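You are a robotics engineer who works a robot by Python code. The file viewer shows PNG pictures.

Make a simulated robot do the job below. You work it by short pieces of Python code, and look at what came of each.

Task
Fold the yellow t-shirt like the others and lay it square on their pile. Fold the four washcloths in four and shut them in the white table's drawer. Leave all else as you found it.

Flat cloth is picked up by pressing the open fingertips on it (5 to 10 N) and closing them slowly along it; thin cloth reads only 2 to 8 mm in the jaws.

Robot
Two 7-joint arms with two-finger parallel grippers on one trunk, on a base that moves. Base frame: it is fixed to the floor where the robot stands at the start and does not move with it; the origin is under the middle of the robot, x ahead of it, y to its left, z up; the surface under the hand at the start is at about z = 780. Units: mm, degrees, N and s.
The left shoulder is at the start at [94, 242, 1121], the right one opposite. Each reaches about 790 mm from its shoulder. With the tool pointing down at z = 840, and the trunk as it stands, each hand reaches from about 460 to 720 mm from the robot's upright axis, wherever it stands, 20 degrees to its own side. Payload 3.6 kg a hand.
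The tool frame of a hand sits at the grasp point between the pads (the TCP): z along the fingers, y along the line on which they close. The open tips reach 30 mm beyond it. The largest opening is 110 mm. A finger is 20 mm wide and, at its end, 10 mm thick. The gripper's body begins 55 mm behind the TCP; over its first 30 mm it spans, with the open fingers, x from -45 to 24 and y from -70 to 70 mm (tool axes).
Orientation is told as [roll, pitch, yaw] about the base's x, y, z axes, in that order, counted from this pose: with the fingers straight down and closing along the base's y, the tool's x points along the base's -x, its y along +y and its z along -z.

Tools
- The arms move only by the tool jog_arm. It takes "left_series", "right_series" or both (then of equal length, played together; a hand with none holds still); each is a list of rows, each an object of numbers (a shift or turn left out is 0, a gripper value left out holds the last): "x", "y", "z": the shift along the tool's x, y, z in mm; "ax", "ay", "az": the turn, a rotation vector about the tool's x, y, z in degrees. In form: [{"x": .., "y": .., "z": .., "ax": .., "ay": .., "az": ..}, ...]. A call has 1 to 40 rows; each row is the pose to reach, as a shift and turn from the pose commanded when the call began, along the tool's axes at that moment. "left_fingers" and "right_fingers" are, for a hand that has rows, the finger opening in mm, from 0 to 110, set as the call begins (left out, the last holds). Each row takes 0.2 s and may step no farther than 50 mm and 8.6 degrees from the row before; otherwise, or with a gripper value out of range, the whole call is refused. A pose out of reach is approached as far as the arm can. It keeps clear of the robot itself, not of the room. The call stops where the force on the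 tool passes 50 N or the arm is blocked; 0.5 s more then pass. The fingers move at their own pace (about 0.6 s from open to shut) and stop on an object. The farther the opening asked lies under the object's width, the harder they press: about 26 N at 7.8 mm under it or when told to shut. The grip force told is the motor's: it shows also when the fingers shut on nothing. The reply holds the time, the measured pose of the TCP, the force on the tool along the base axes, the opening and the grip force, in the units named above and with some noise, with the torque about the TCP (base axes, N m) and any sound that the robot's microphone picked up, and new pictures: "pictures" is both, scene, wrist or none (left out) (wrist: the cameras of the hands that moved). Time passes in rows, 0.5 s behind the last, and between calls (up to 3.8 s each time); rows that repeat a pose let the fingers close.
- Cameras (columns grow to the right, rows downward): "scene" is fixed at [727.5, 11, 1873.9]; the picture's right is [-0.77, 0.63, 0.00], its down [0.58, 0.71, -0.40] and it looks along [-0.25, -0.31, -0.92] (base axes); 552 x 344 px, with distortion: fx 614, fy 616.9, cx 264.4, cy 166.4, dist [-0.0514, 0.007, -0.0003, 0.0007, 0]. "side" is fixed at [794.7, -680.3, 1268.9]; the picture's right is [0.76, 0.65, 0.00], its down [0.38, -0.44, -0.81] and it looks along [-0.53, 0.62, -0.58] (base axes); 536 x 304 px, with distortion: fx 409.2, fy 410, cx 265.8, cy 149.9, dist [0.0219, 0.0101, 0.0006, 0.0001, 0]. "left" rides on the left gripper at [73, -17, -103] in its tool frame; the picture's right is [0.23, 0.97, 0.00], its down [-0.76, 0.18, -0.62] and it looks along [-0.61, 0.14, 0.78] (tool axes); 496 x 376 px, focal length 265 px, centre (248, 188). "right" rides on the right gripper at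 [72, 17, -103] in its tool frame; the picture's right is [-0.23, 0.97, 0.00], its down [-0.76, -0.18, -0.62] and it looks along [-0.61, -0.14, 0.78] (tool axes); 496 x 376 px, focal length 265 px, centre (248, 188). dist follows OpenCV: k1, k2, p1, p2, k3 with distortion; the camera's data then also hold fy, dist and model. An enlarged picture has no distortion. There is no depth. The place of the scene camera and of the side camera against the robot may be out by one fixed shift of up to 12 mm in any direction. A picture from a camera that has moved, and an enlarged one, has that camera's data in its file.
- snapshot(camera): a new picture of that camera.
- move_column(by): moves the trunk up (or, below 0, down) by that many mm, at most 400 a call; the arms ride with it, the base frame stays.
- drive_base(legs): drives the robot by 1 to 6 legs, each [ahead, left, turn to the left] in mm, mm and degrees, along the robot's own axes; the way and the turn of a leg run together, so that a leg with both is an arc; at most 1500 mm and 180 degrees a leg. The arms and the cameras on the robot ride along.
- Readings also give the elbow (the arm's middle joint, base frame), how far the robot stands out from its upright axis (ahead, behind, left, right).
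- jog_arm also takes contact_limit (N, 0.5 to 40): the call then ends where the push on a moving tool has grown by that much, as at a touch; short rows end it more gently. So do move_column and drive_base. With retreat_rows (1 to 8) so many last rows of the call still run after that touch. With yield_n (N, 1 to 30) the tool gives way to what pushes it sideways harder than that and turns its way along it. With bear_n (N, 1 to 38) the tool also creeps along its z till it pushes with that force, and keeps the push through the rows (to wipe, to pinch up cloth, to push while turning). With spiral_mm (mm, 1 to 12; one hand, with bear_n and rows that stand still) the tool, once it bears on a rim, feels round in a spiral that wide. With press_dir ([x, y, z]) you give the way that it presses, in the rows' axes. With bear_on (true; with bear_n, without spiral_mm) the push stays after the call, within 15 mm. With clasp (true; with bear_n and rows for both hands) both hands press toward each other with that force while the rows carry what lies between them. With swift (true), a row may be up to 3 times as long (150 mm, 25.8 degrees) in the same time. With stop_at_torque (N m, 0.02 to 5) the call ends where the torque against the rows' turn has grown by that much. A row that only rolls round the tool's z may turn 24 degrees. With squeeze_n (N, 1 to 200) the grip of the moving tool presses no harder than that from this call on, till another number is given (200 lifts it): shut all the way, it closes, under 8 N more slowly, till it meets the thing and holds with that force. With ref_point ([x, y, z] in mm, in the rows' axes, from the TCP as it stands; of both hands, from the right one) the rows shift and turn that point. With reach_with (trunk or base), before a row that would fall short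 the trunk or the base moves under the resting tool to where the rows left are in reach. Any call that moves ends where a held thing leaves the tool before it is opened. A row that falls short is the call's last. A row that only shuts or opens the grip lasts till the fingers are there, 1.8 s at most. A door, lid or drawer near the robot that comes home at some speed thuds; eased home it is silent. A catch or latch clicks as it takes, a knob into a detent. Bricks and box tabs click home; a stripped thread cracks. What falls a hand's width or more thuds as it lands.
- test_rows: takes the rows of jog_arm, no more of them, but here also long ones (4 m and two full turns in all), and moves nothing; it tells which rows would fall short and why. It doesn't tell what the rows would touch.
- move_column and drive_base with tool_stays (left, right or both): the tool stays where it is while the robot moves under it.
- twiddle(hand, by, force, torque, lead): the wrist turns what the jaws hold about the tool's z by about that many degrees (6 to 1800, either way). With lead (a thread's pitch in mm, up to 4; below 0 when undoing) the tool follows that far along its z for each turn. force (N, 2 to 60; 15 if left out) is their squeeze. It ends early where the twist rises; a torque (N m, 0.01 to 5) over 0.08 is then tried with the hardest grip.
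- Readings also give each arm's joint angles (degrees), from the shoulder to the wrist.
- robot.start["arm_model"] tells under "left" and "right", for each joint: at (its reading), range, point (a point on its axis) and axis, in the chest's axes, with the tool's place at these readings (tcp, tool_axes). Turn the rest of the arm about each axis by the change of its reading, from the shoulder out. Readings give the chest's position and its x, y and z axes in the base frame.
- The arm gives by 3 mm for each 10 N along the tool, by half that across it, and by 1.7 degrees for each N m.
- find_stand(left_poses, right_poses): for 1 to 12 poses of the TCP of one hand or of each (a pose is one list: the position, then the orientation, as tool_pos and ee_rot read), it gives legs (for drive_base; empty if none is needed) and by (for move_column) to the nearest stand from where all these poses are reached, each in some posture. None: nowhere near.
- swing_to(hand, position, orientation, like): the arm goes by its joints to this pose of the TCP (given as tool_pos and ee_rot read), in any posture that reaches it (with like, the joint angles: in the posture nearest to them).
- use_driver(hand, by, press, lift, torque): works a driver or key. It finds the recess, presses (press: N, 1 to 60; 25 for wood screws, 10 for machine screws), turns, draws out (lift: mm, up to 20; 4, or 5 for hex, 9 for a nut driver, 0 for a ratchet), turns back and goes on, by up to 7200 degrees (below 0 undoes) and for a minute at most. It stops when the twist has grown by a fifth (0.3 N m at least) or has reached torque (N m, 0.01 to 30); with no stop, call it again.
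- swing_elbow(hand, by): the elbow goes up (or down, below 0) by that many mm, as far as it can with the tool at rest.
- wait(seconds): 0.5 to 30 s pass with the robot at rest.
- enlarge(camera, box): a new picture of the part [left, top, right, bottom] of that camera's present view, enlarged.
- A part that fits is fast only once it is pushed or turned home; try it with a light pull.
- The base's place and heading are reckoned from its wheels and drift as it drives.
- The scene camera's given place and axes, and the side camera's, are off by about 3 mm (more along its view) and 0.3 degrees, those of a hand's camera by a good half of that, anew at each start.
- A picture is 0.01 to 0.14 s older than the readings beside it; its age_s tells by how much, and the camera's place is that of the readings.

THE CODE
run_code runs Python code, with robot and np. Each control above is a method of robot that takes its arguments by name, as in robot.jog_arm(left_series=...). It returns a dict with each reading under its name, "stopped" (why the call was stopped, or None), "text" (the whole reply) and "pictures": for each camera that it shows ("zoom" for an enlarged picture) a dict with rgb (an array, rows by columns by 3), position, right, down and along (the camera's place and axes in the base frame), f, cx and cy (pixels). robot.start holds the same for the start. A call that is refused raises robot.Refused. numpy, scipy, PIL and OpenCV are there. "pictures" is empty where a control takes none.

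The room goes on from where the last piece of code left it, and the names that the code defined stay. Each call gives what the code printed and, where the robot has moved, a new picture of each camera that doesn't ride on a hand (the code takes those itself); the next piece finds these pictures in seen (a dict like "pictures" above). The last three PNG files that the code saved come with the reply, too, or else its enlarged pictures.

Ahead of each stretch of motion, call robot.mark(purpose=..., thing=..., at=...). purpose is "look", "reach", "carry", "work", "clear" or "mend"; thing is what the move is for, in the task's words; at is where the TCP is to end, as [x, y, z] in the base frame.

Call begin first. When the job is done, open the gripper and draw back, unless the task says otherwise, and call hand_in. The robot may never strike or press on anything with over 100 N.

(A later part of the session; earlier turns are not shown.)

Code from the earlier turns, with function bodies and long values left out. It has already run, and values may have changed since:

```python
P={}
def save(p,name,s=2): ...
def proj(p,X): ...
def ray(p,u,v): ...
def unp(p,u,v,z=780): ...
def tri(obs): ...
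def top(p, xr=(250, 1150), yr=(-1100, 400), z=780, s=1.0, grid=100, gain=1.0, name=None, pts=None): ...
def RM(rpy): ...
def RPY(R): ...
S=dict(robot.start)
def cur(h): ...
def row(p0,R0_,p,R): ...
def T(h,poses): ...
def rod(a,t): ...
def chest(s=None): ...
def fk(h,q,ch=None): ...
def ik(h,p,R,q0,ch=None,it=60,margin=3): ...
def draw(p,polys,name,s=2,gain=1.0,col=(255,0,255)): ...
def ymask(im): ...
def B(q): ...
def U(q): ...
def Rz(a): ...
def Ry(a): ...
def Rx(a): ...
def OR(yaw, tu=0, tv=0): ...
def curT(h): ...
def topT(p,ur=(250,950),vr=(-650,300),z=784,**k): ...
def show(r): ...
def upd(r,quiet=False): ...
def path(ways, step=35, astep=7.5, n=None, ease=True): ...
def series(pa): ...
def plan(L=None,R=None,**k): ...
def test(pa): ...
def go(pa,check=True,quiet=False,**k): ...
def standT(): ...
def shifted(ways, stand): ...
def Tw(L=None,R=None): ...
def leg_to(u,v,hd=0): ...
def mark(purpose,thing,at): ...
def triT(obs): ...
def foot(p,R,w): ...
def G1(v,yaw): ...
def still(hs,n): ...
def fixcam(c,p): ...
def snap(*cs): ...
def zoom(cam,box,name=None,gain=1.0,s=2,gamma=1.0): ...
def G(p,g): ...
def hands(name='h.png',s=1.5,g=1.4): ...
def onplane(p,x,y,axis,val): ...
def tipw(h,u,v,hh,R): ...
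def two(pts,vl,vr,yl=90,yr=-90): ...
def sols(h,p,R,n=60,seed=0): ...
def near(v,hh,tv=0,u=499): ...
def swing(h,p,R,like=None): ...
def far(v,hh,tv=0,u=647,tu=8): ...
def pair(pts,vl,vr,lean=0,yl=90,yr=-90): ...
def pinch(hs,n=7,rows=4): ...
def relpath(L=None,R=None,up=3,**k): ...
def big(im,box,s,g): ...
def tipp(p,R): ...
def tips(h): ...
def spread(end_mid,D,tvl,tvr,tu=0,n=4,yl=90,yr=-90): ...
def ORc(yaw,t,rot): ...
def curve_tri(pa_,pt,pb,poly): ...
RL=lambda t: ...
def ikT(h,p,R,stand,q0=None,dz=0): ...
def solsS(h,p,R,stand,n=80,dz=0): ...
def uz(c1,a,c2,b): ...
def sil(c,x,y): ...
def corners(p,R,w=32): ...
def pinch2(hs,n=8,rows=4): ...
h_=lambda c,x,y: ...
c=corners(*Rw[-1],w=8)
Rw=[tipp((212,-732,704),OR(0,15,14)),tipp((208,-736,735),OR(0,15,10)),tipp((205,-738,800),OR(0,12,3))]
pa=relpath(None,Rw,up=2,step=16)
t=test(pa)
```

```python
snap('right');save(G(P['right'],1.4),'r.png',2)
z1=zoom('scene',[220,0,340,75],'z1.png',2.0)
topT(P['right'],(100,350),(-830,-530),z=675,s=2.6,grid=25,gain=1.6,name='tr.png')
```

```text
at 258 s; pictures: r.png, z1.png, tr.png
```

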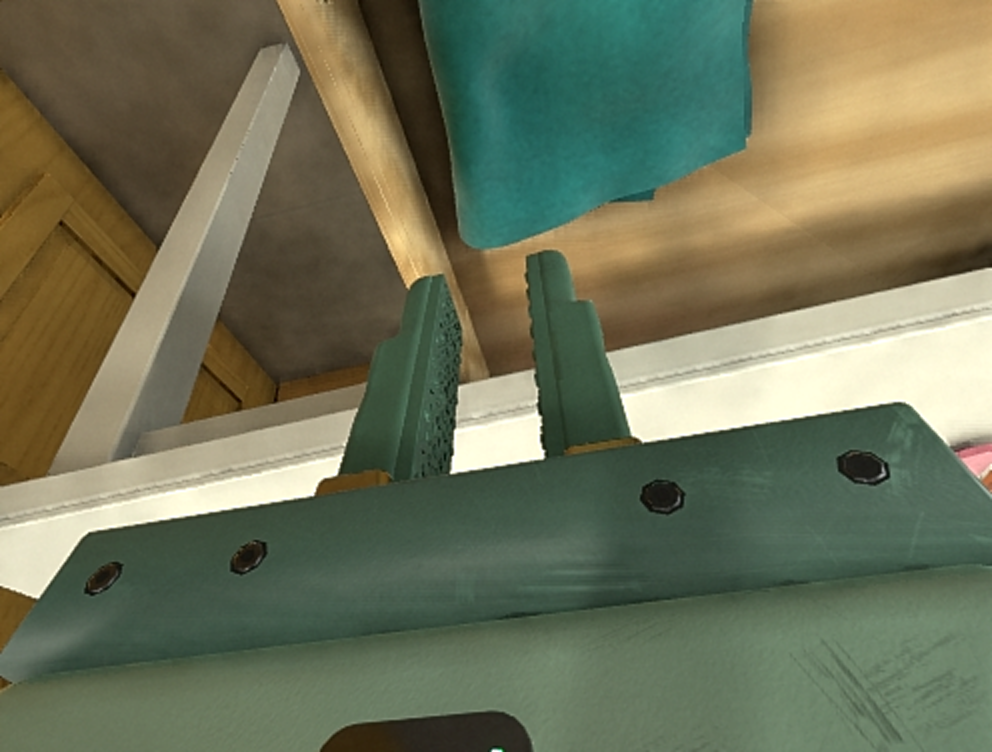

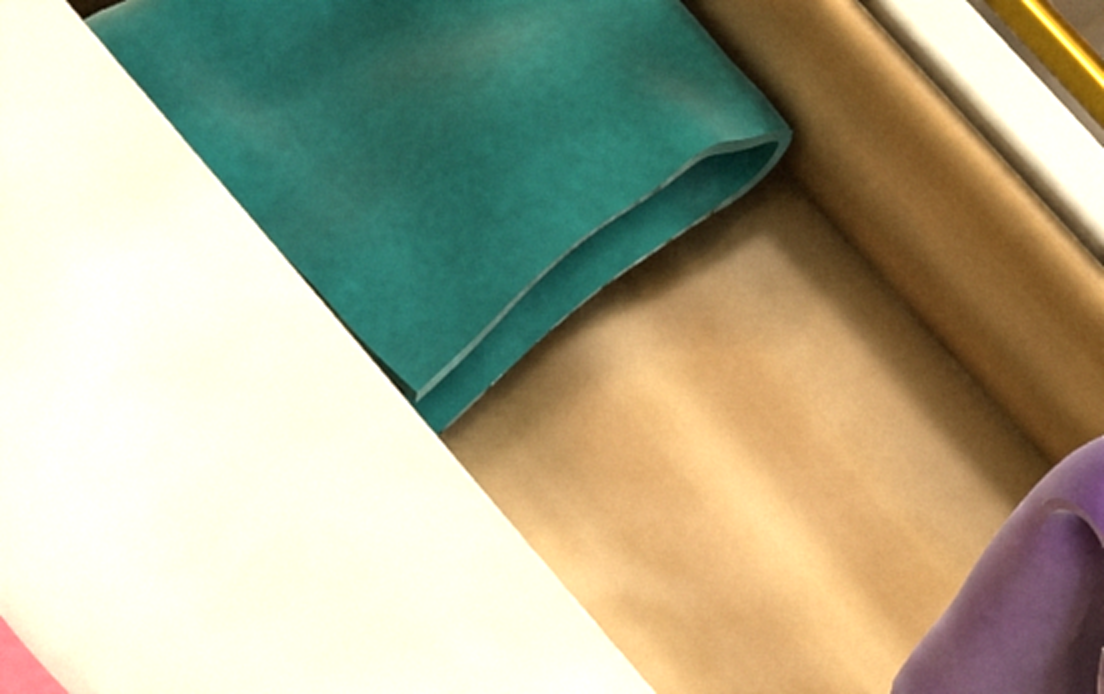

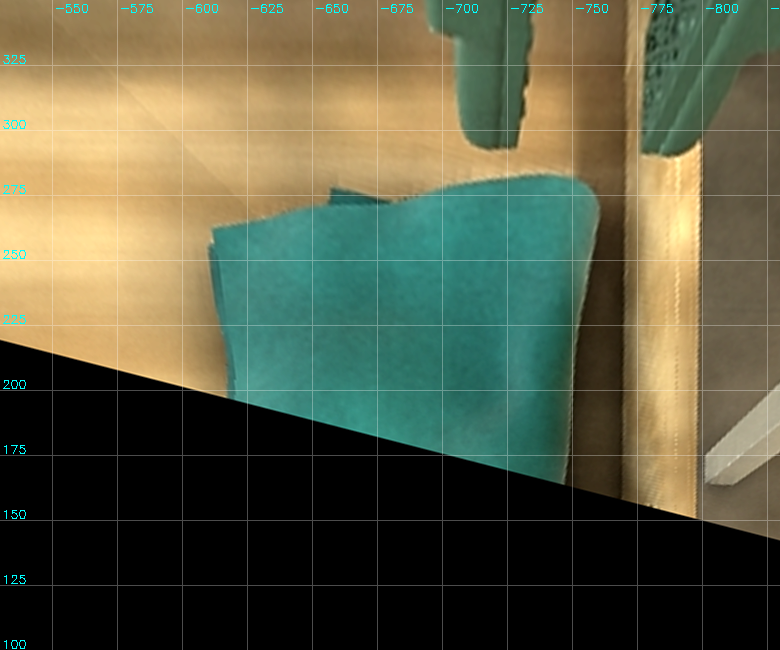

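```python
L=[tipp((214,-470,880),OR(0,17)),tipp((214,-555,825),OR(0,16)),tipp((214,-572,790),OR(0,15))]
pa=plan(L=L,step=24);t=test(pa);print(len(pa['left']),t)
mark('carry','purple washcloth',L[-1][0])
r=go(pa)
print(tips('left').round())
snap('left','right');hands('h0.png',g=1.3)
z1=zoom('scene',[220,0,400,113],'z1.png',2.0)
```

```text
12 every row is in reach
t 260.9 stopped: None
  left uvz [ 206.5 -571.5  819. ] rpy [0.1, -15.2, -3.8] F [0.0, 0.0, -0.2] w 8.3 g 26.0 q [111, -2, -123, 92, -117, 68, -101]
  right uvz [ 198.2 -740.9  829.5] rpy [3.4, -11.9, -4.2] F [0.0, 0.1, -0.3] w 21.2 g 0.0 q [67, 49, -68, 116, 92, -105, 96]
   left joints allow a turn about the tool's z of : [70.0, -300.0]
[ 214. -571.  790.]
at 262 s; pictures: scene, side, h0.png, z1.png
```

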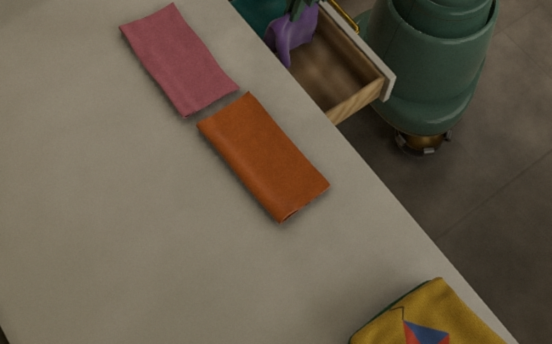

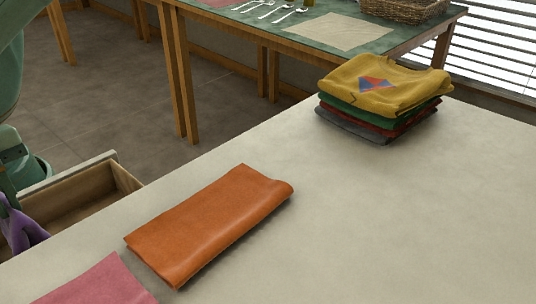

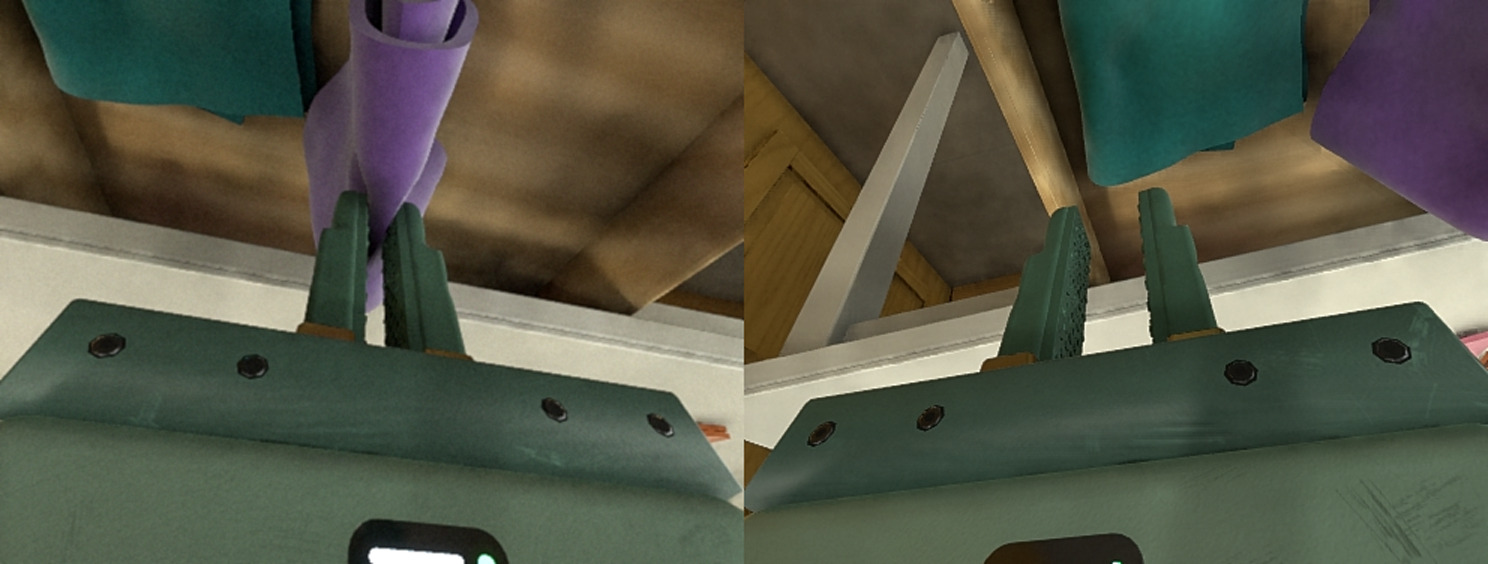

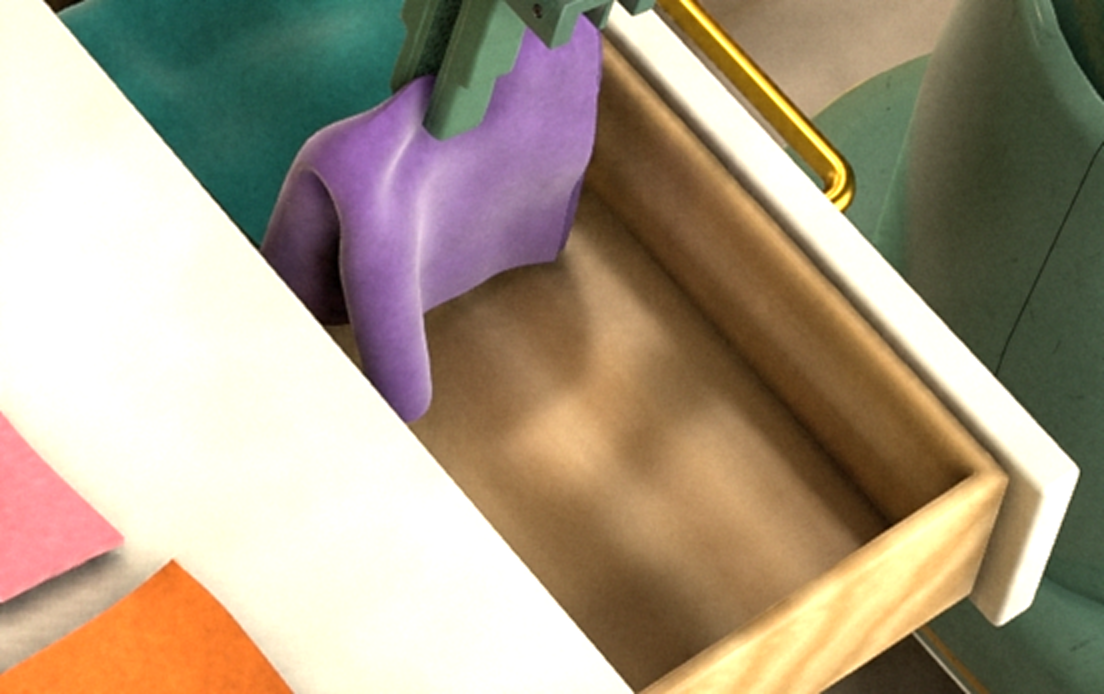

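```python
L=[tipp((214,-566,772),OR(0,15,0)),tipp((214,-520,760),OR(0,15,-5)),tipp((214,-475,730),OR(0,15,-10)),tipp((214,-438,698),OR(0,15,-14)),tipp((214,-414,684),OR(0,15,-15))]
pa=plan(L=L,step=14);t=test(pa);print(len(pa['left']),t)
mark('work','purple washcloth',L[-1][0])
r=go(pa)
print(tips('left').round())
snap('left','right');hands('h0.png',g=1.3)
z1=zoom('scene',[220,0,400,113],'z1.png',2.0)
```

```text
16 every row is in reach
t 265.6 stopped: None
  left uvz [ 204.9 -406.6  711.7] rpy [-15.4, -14.4, 0.5] F [0.1, -0.4, 1.0] w 8.3 g 26.4 q [96, 31, -128, 102, -137, 41, -96]
  right uvz [ 198.1 -740.9  829.5] rpy [3.4, -11.9, -4.2] F [0.0, 0.0, -0.2] w 21.2 g 0.1 q [67, 49, -68, 116, 92, -105, 96]
   left joints allow a turn about the tool's z of : [100.0, -320.0]
[ 213. -414.  684.]
at 266 s; pictures: scene, side, h0.png, z1.png
```

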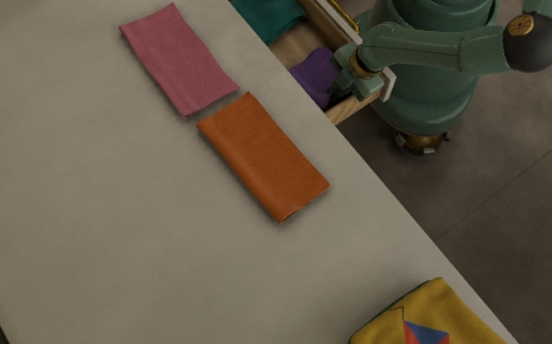

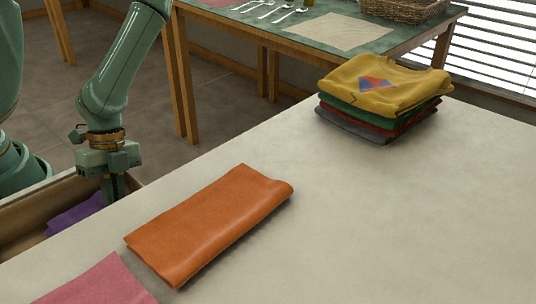

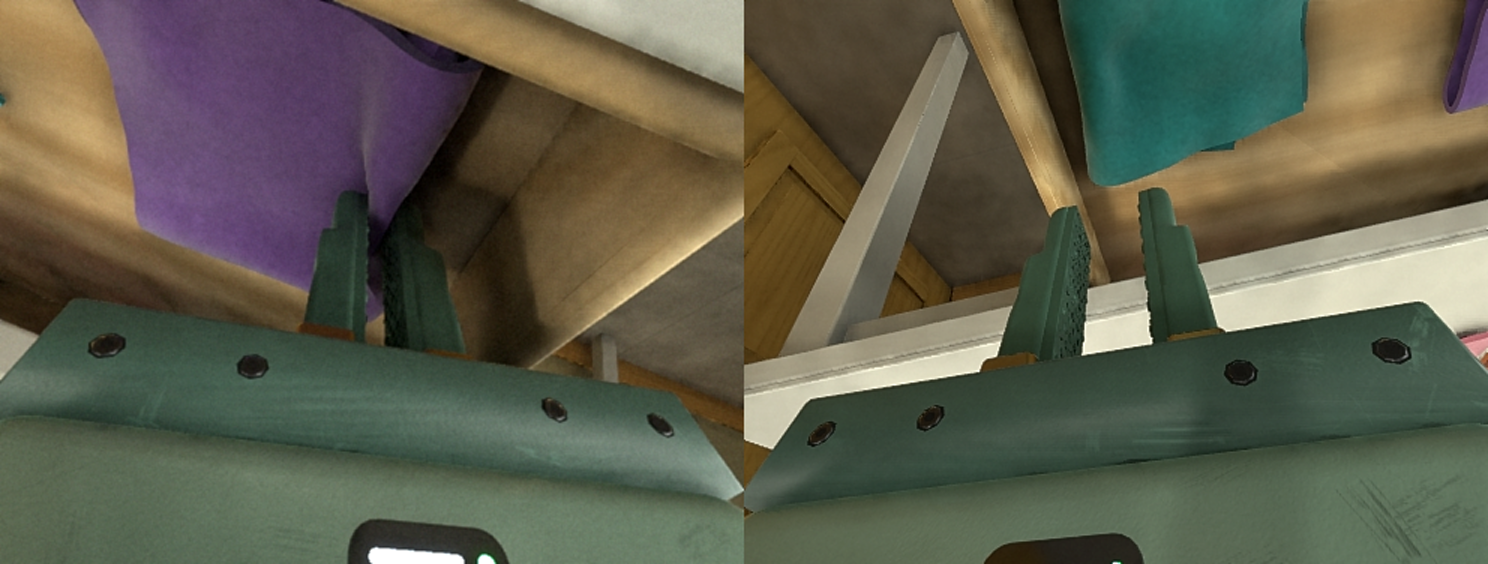

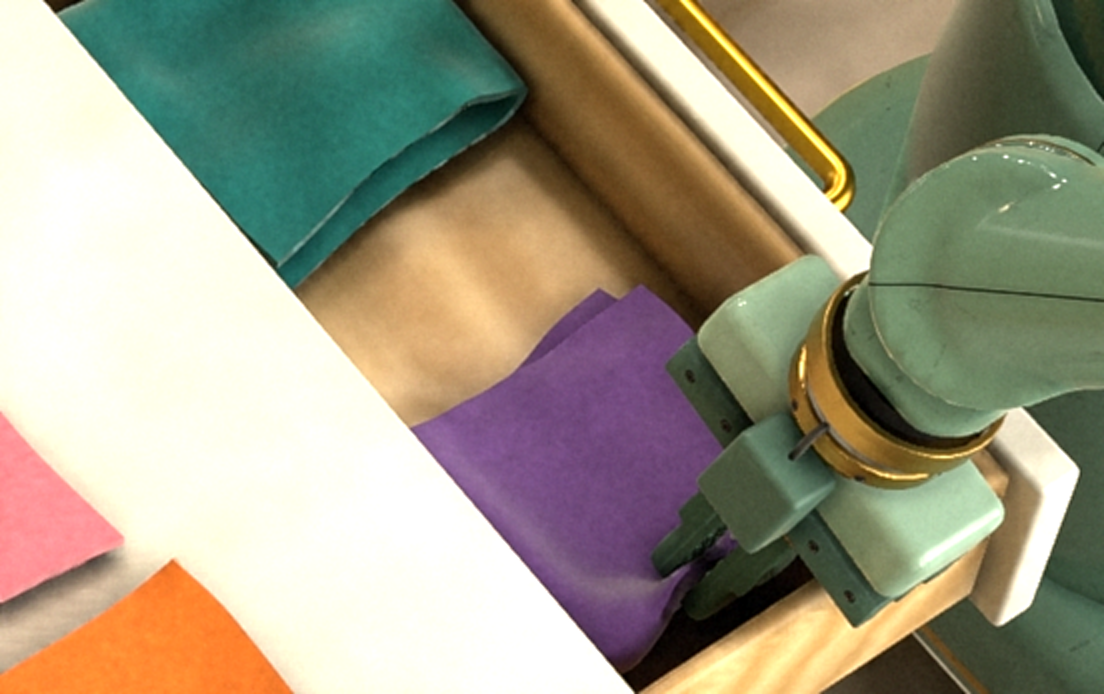

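```python
z2=zoom('side',[20,175,130,255],'z2.png',2.6)
z3=zoom('right',[396,0,496,110],'z3.png',2.0)
```

```text
at 266 s; pictures: z2.png, z3.png
```

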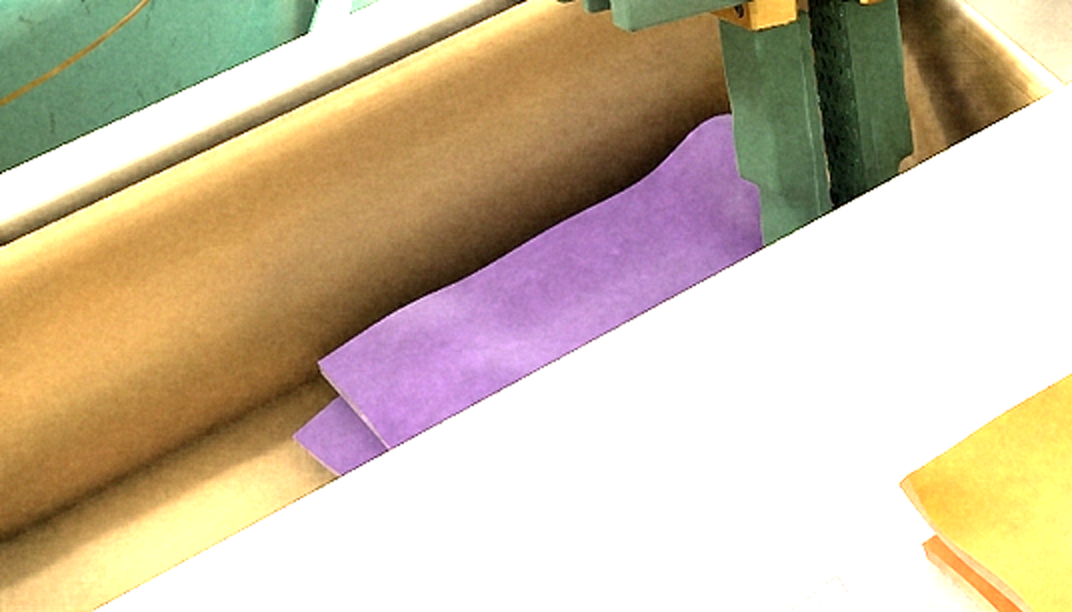

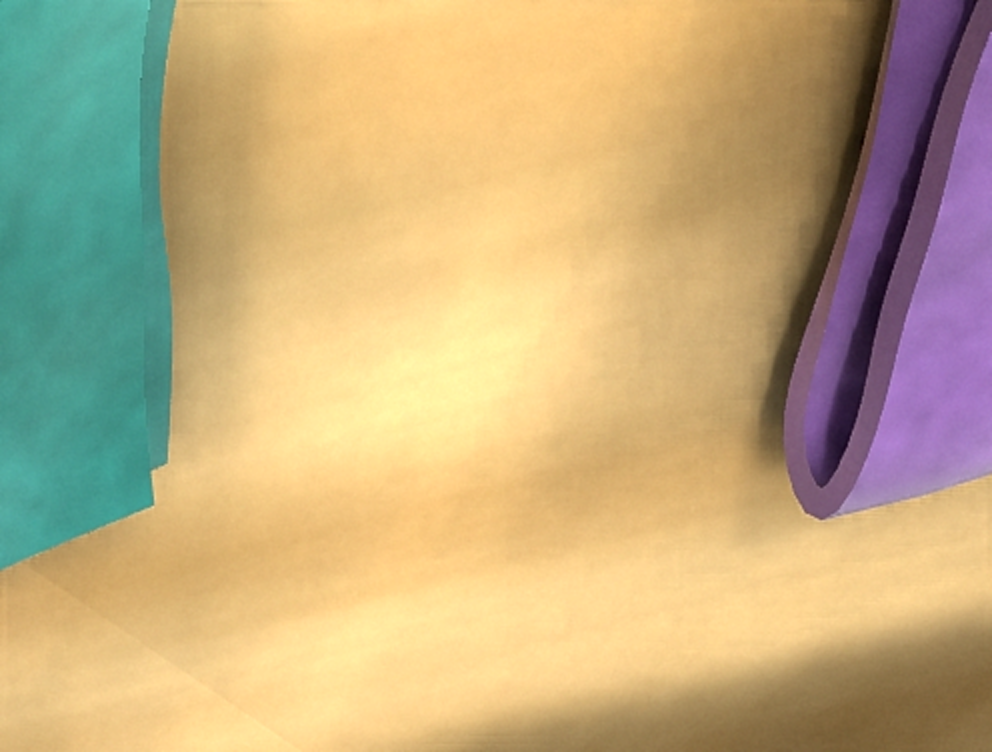

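```python
z1=zoom('scene',[220,0,400,113])
print('far hem corner',onplane(z3,790/2,450/2,2,664),onplane(z3,822/2,515/2,2,668),onplane(z3,870/2,400/2,2,674))
print('near corners',triT([h_(z2,320,365),h_(z1,640,287)]),triT([h_(z2,294,437),h_(z1,598,290)]))
print('teal near hem corner',onplane(z1,527/2,92/2,2,680),'far',onplane(z1,278/2,266/2,2,672))
topT(P['left'],(100,350),(-620,-320),z=675,s=2.6,grid=25,gain=1.6,name='tl.png')
```

```text
far hem corner [ 288.1 -507.4  664. ] [ 298.4 -501.2  668. ] [ 275.9 -507.1  674. ]
near corners (array([ 150.7, -526.2,  686.4]), array([0., 0.])) (array([ 159.6, -539.2,  676.8]), array([0.1, 0.1]))
teal near hem corner [ 127.8 -625.6  680. ] far [ 249.6 -621.2  672. ]
at 266 s; pictures: tl.png
```

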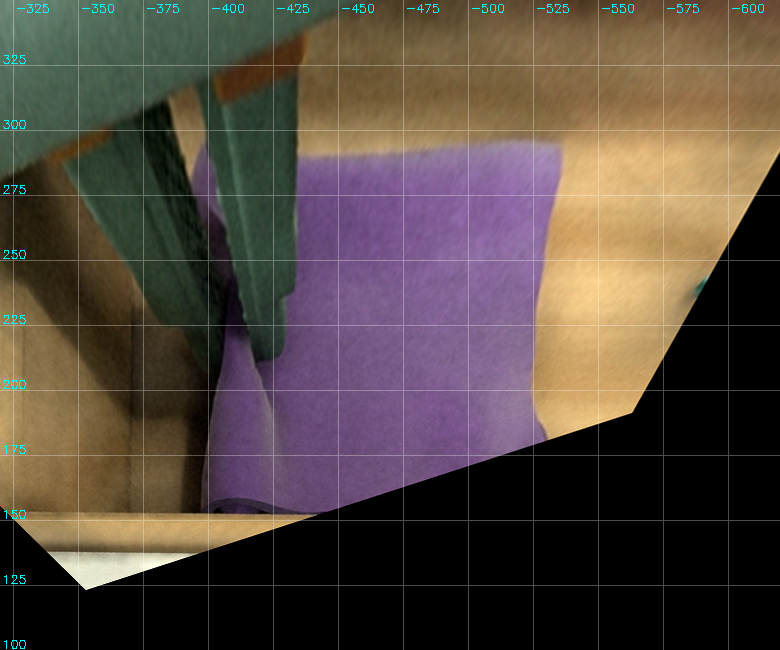

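```python
L=[tipp((212,-414,704),OR(0,15,-13)),tipp((208,-412,738),OR(0,15,-9)),tipp((200,-415,815),OR(0,10,-2))]
pa=relpath(L,None,up=3,step=18);t=test(pa);print(len(pa['left']),t)
mark('clear','purple washcloth',L[-1][0])
r=go(pa,left_fingers=20)
snap('left','right');hands('h0.png',g=1.3)
z1=zoom('scene',[220,0,400,113],'z1.png',2.0)
topT(P['left'],(100,350),(-660,-320),z=685,s=2.6,grid=25,gain=1.6,name='tl.png')
```

```text
10 every row is in reach
t 268.4 stopped: None
  left uvz [ 194.9 -414.3  844.5] rpy [-2.5, -10.0, -2.7] F [0.0, -0.3, 0.3] w 20.5 g 0.0 q [119, 27, -128, 113, -116, 62, -110]
  right uvz [ 198.1 -740.9  829.5] rpy [3.4, -11.9, -4.2] F [0.1, 0.1, -0.1] w 21.2 g 0.1 q [67, 49, -68, 116, 92, -105, 96]
   left joints allow a turn about the tool's z of : [70.0, -320.0]
at 268 s; pictures: scene, side, h0.png, z1.png, tl.png
```

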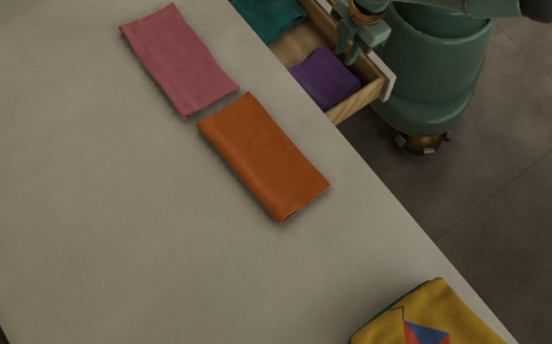

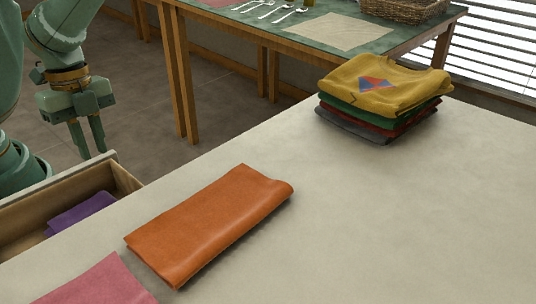

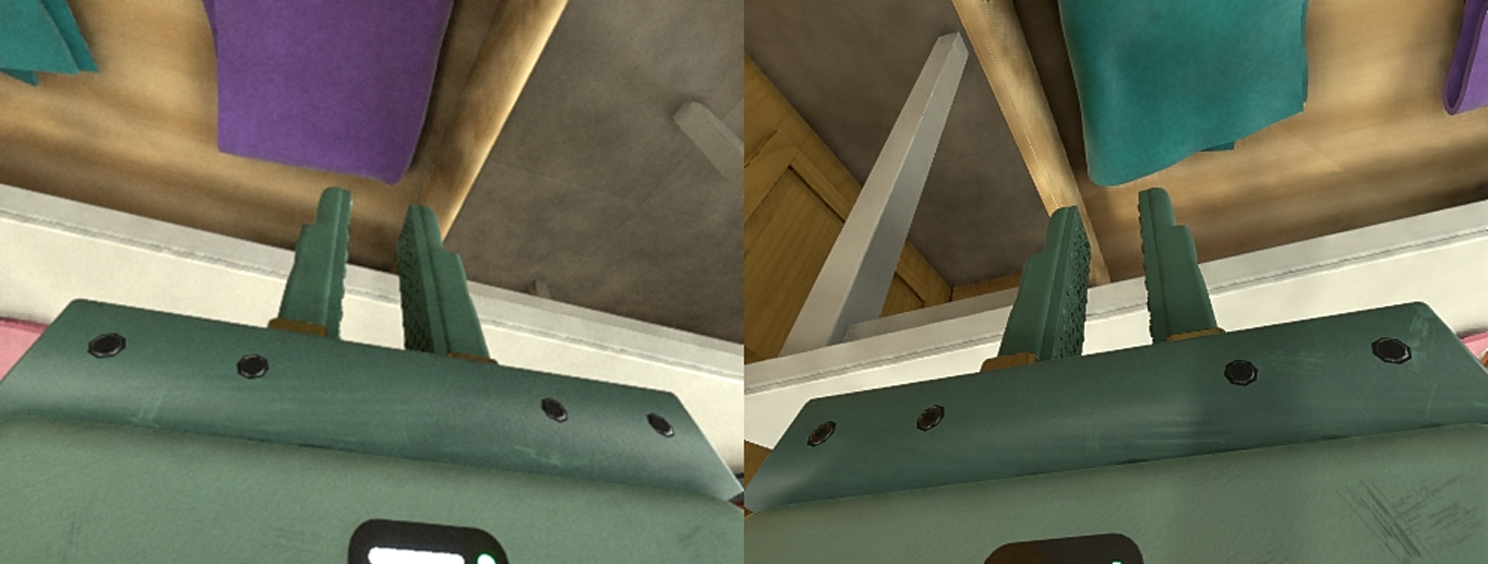

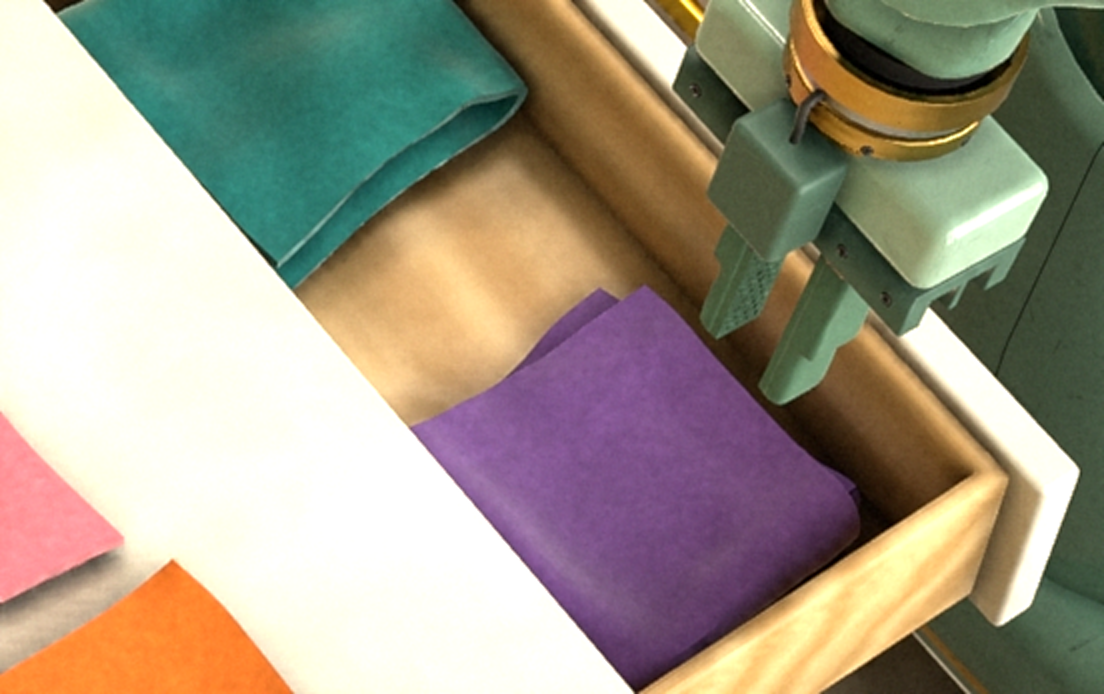

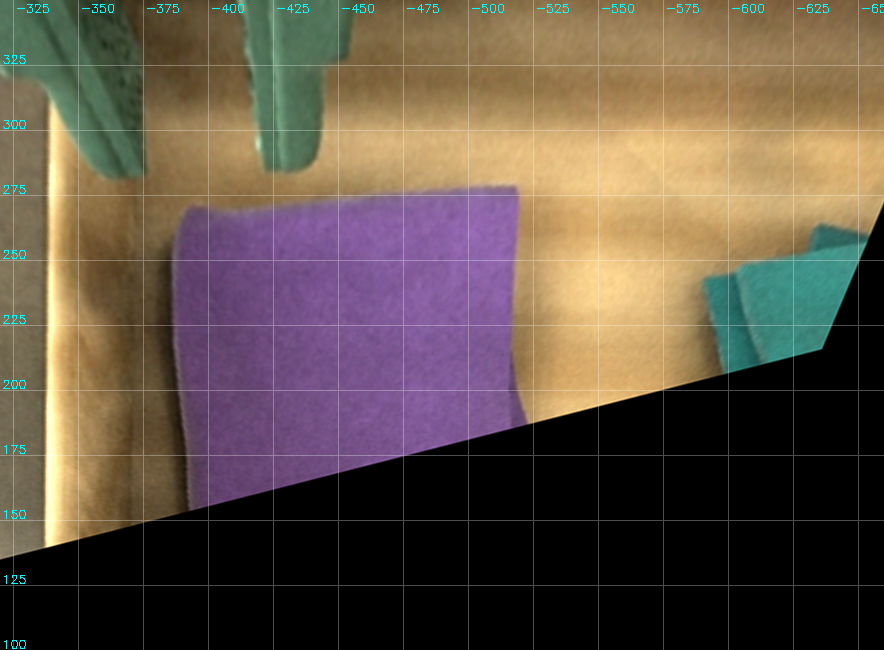

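```python
zl=zoom('left',[0,0,90,68],'zl.png',2.0);zr=zoom('right',[290,40,400,123],'zr.png',1.6)
```

```text
at 268 s; pictures: zl.png, zr.png
```

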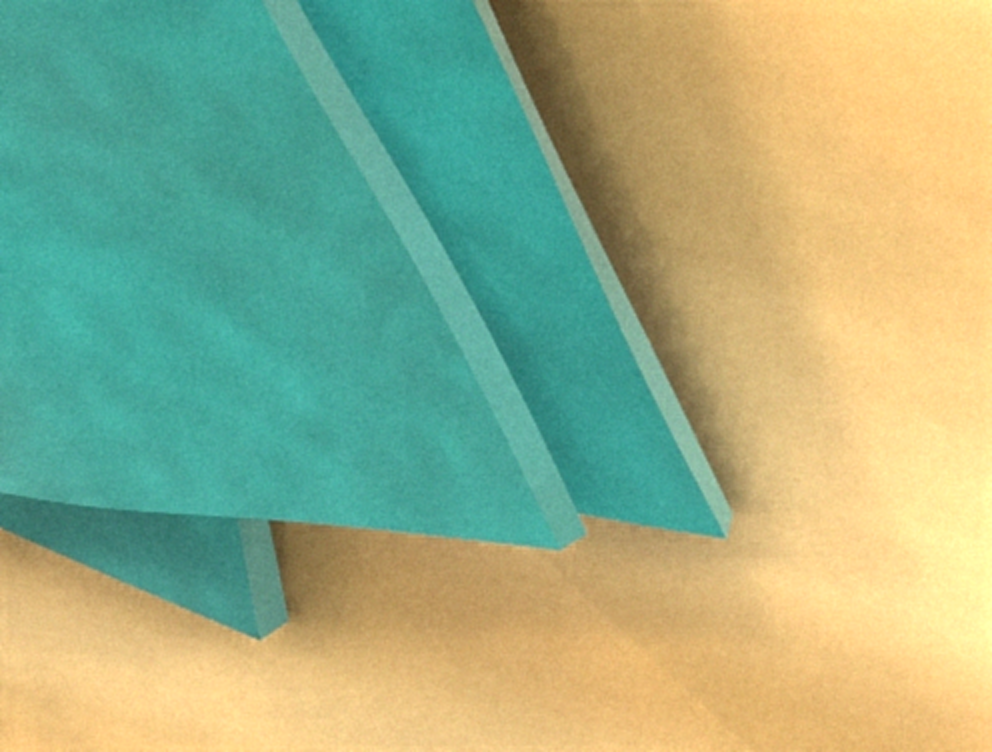

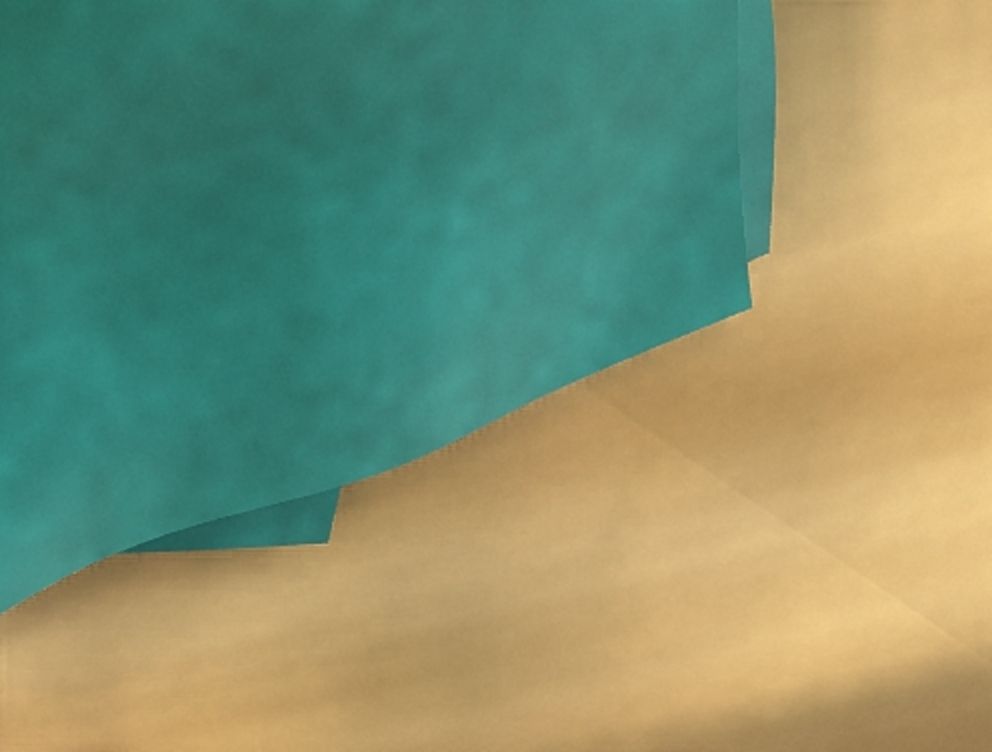

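```python
print('top',triT([h_(zl,561,548),h_(zr,752,307)]))
print('2nd',triT([h_(zl,725,537),h_(zr,769,253)]))
print('bottom',triT([h_(zl,261,638),h_(zr,328,543)]))
pr=P['right']
for px in [(475,247),(458,220),(440,110),(420,5)]: print(px,onplane(pr,px[0]/2,px[1]/2,2,680),onplane(pr,px[0]/2,px[1]/2,2,690))
topT(z1,(90,310),(-800,-340),z=686,s=2.2,grid=25,gain=2.0,name='ts.png')
```

```text
top (array([ 256.7, -612.8,  677. ]), array([3.4, 3.4]))
2nd (array([ 258.6, -605.7,  664.7]), array([3.4, 3.4]))
bottom (array([ 281.5, -654.7,  664.1]), array([3.5, 3.5]))
(475, 247) [ 275.4 -754.1  680. ] [ 268.2 -753.   690. ]
(458, 220) [ 256.9 -758.2  680. ] [ 250.5 -757.   690. ]
(440, 110) [ 202.7 -750.7  680. ] [ 198.6 -749.8  690. ]
(420, 5) [ 164.3 -746.4  680. ] [ 161.8 -745.7  690. ]
at 268 s; pictures: ts.png
```

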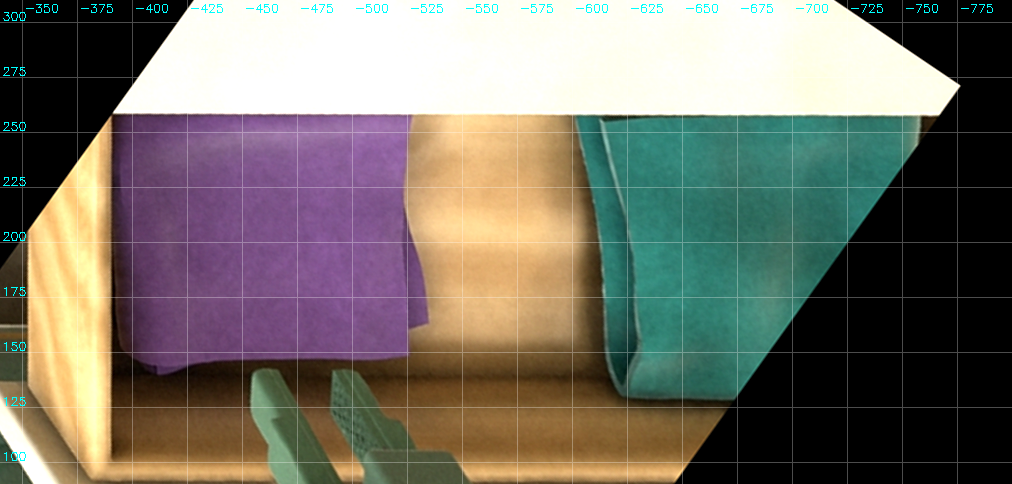

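```python
print('top',onplane(zr,752/2,307/2,2,677),onplane(zr,738/2,60/2,2,678))
print('2nd',onplane(zr,769/2,253/2,2,665),onplane(zr,775/2,60/2,2,668))
print('bottom',onplane(zr,328/2,543/2,2,664),onplane(zr,341/2,488/2,2,664),onplane(zr,125/2,552/2,2,664))
print('bottom L',onplane(zl,261/2,638/2,2,664),onplane(zl,240/2,519/2,2,664),onplane(zl,2/2,530/2,2,664))
print('top edge',[onplane(zr,x/2,y/2,2,z_) for x,y,z_ in ((550,393,680),(340,487,683),(10,608,686))])
```

```text
top [ 260.7 -612.1  677. ] [ 232.5 -617.6  678. ]
2nd [ 262.4 -605.2  665. ] [ 238.9 -609.1  668. ]
bottom [ 285.9 -654.3  664. ] [ 278.8 -652.8  664. ] [ 279.9 -678.9  664. ]
bottom L [ 277.4 -653.   664. ] [ 265.7 -650.5  664. ] [ 273.  -674.1  664. ]
top edge [array([ 262.8, -634.8,  680. ]), array([ 265.7, -658.6,  683. ]), array([ 268.1, -696.5,  686. ])]
at 268 s; pictures: none, as the robot has not moved
```

```python
Rf=Rz(9)@OR(0,18,-4)
Rw=[tipp((238,-655,745),Rz(6)@OR(0,17,-2)),tipp((256,-620,700),Rf),tipp((258,-617,677),Rf)]
pa=plan(R=Rw,step=22);t=test(pa);print(len(pa['right']),t)
c=corners(*Rw[-1],w=34);print(c.round()[[0,2,4,6,8,9,10,11]])
mark('mend','teal washcloth',Rw[-1][0])
r=go(pa,right_fingers=34)
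print(tips('right').round(1))
snap('left','right');hands('h0.png',g=1.3)
zl=zoom('left',[0,0,130,98],'zl.png',2.0)
```

```text
10 every row is in reach
[[ 284. -677.  776.]
 [ 262. -539.  767.]
 [ 220. -689.  755.]
 [ 198. -551.  745.]
 [ 272. -642.  682.]
 [ 263. -589.  678.]
 [ 253. -645.  676.]
 [ 244. -592.  672.]]
t 270.9 stopped: None
  left uvz [ 195.2 -414.1  844.1] rpy [-2.5, -10.0, -2.7] F [0.1, 0.1, 0.2] w 20.5 g 0.0 q [118, 27, -128, 113, -116, 62, -110]
  right uvz [ 249.3 -616.5  705.1] rpy [-4.5, -18.1, 6.5] F [0.3, 0.3, 1.4] w 34.2 g 0.1 q [61, 20, -77, 87, 63, -94, 85]
   right joints allow a turn about the tool's z of : [130.0, -270.0]
[ 258.8 -617.2  676.7]
at 271 s; pictures: scene, side, h0.png, zl.png
```

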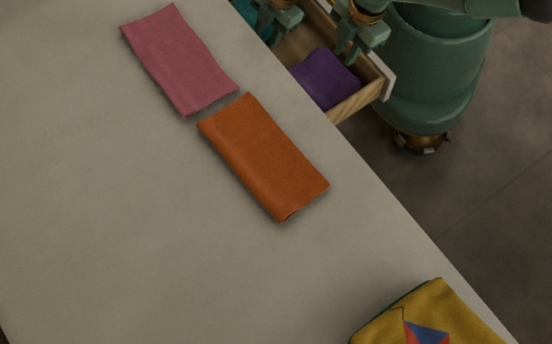

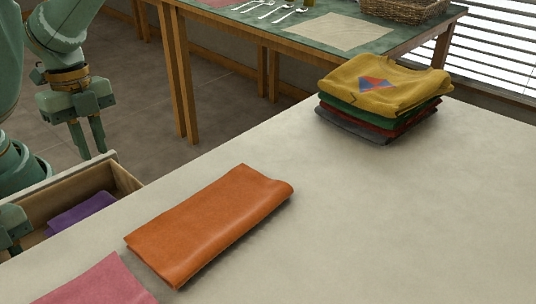

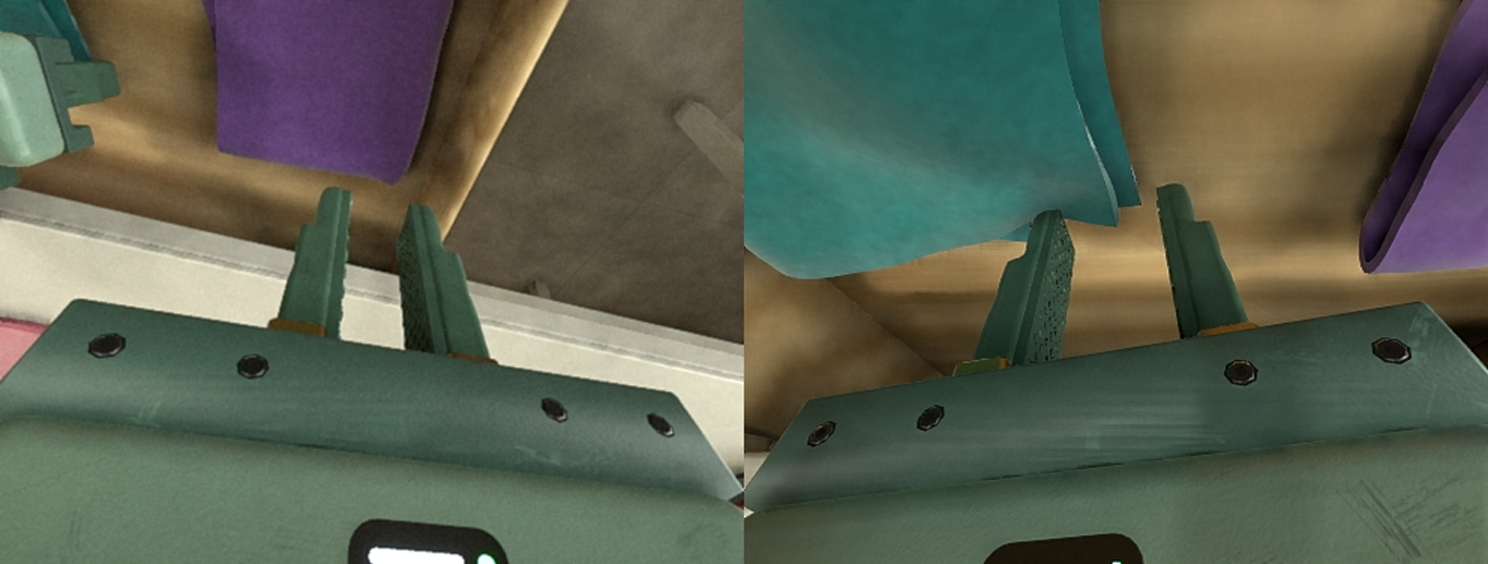

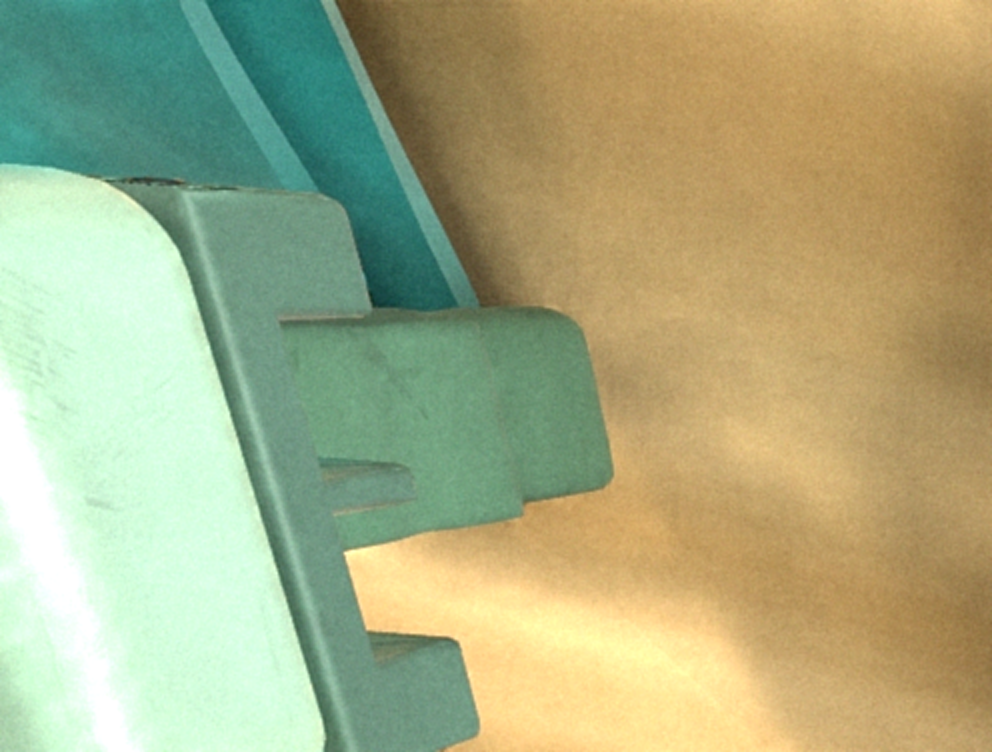

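```python
a=tips('right');Rc=curT('right')[1]
pa={'right':[tipp(a+[-1,0,7],Rc),tipp(a+[-9,-0.5,7],Rc),tipp(a+[-11,-0.5,0],Rc)]}
mark('mend','teal washcloth',pa['right'][-1][0])
r=go(pa,quiet=True)
snap('right');save(G(P['right'],1.3),'r0.png',1.5)
r=pinch2(['right'],6)
snap('right');save(G(P['right'],1.3),'r.png',2)
z1=zoom('scene',[220,0,340,75],'z1.png',2.0)
```

```text
pressed [('right', [248.0, -617.3, 674.8], [-0.6, -1.0, 4.8])]
t 275.1 stopped: None
  left uvz [ 195.  -414.   844.2] rpy [-2.5, -10.0, -2.7] F [-0.1, -0.2, 0.2] w 20.5 g 0.1 q [118, 27, -128, 113, -116, 62, -110]
  right uvz [ 238.5 -616.5  703.4] rpy [-4.0, -18.2, 6.4] F [0.6, -0.1, 5.6] w 4.0 g 20.0 q [60, 21, -77, 89, 62, -94, 87]
   left_mean force : [0.09, -0.1, 0.27]
   right_mean force : [0.6, -0.03, 5.56]
   right joints allow a turn about the tool's z of : [120.0, -270.0]
at 275 s; pictures: scene, side, r0.png, r.png, z1.png
```

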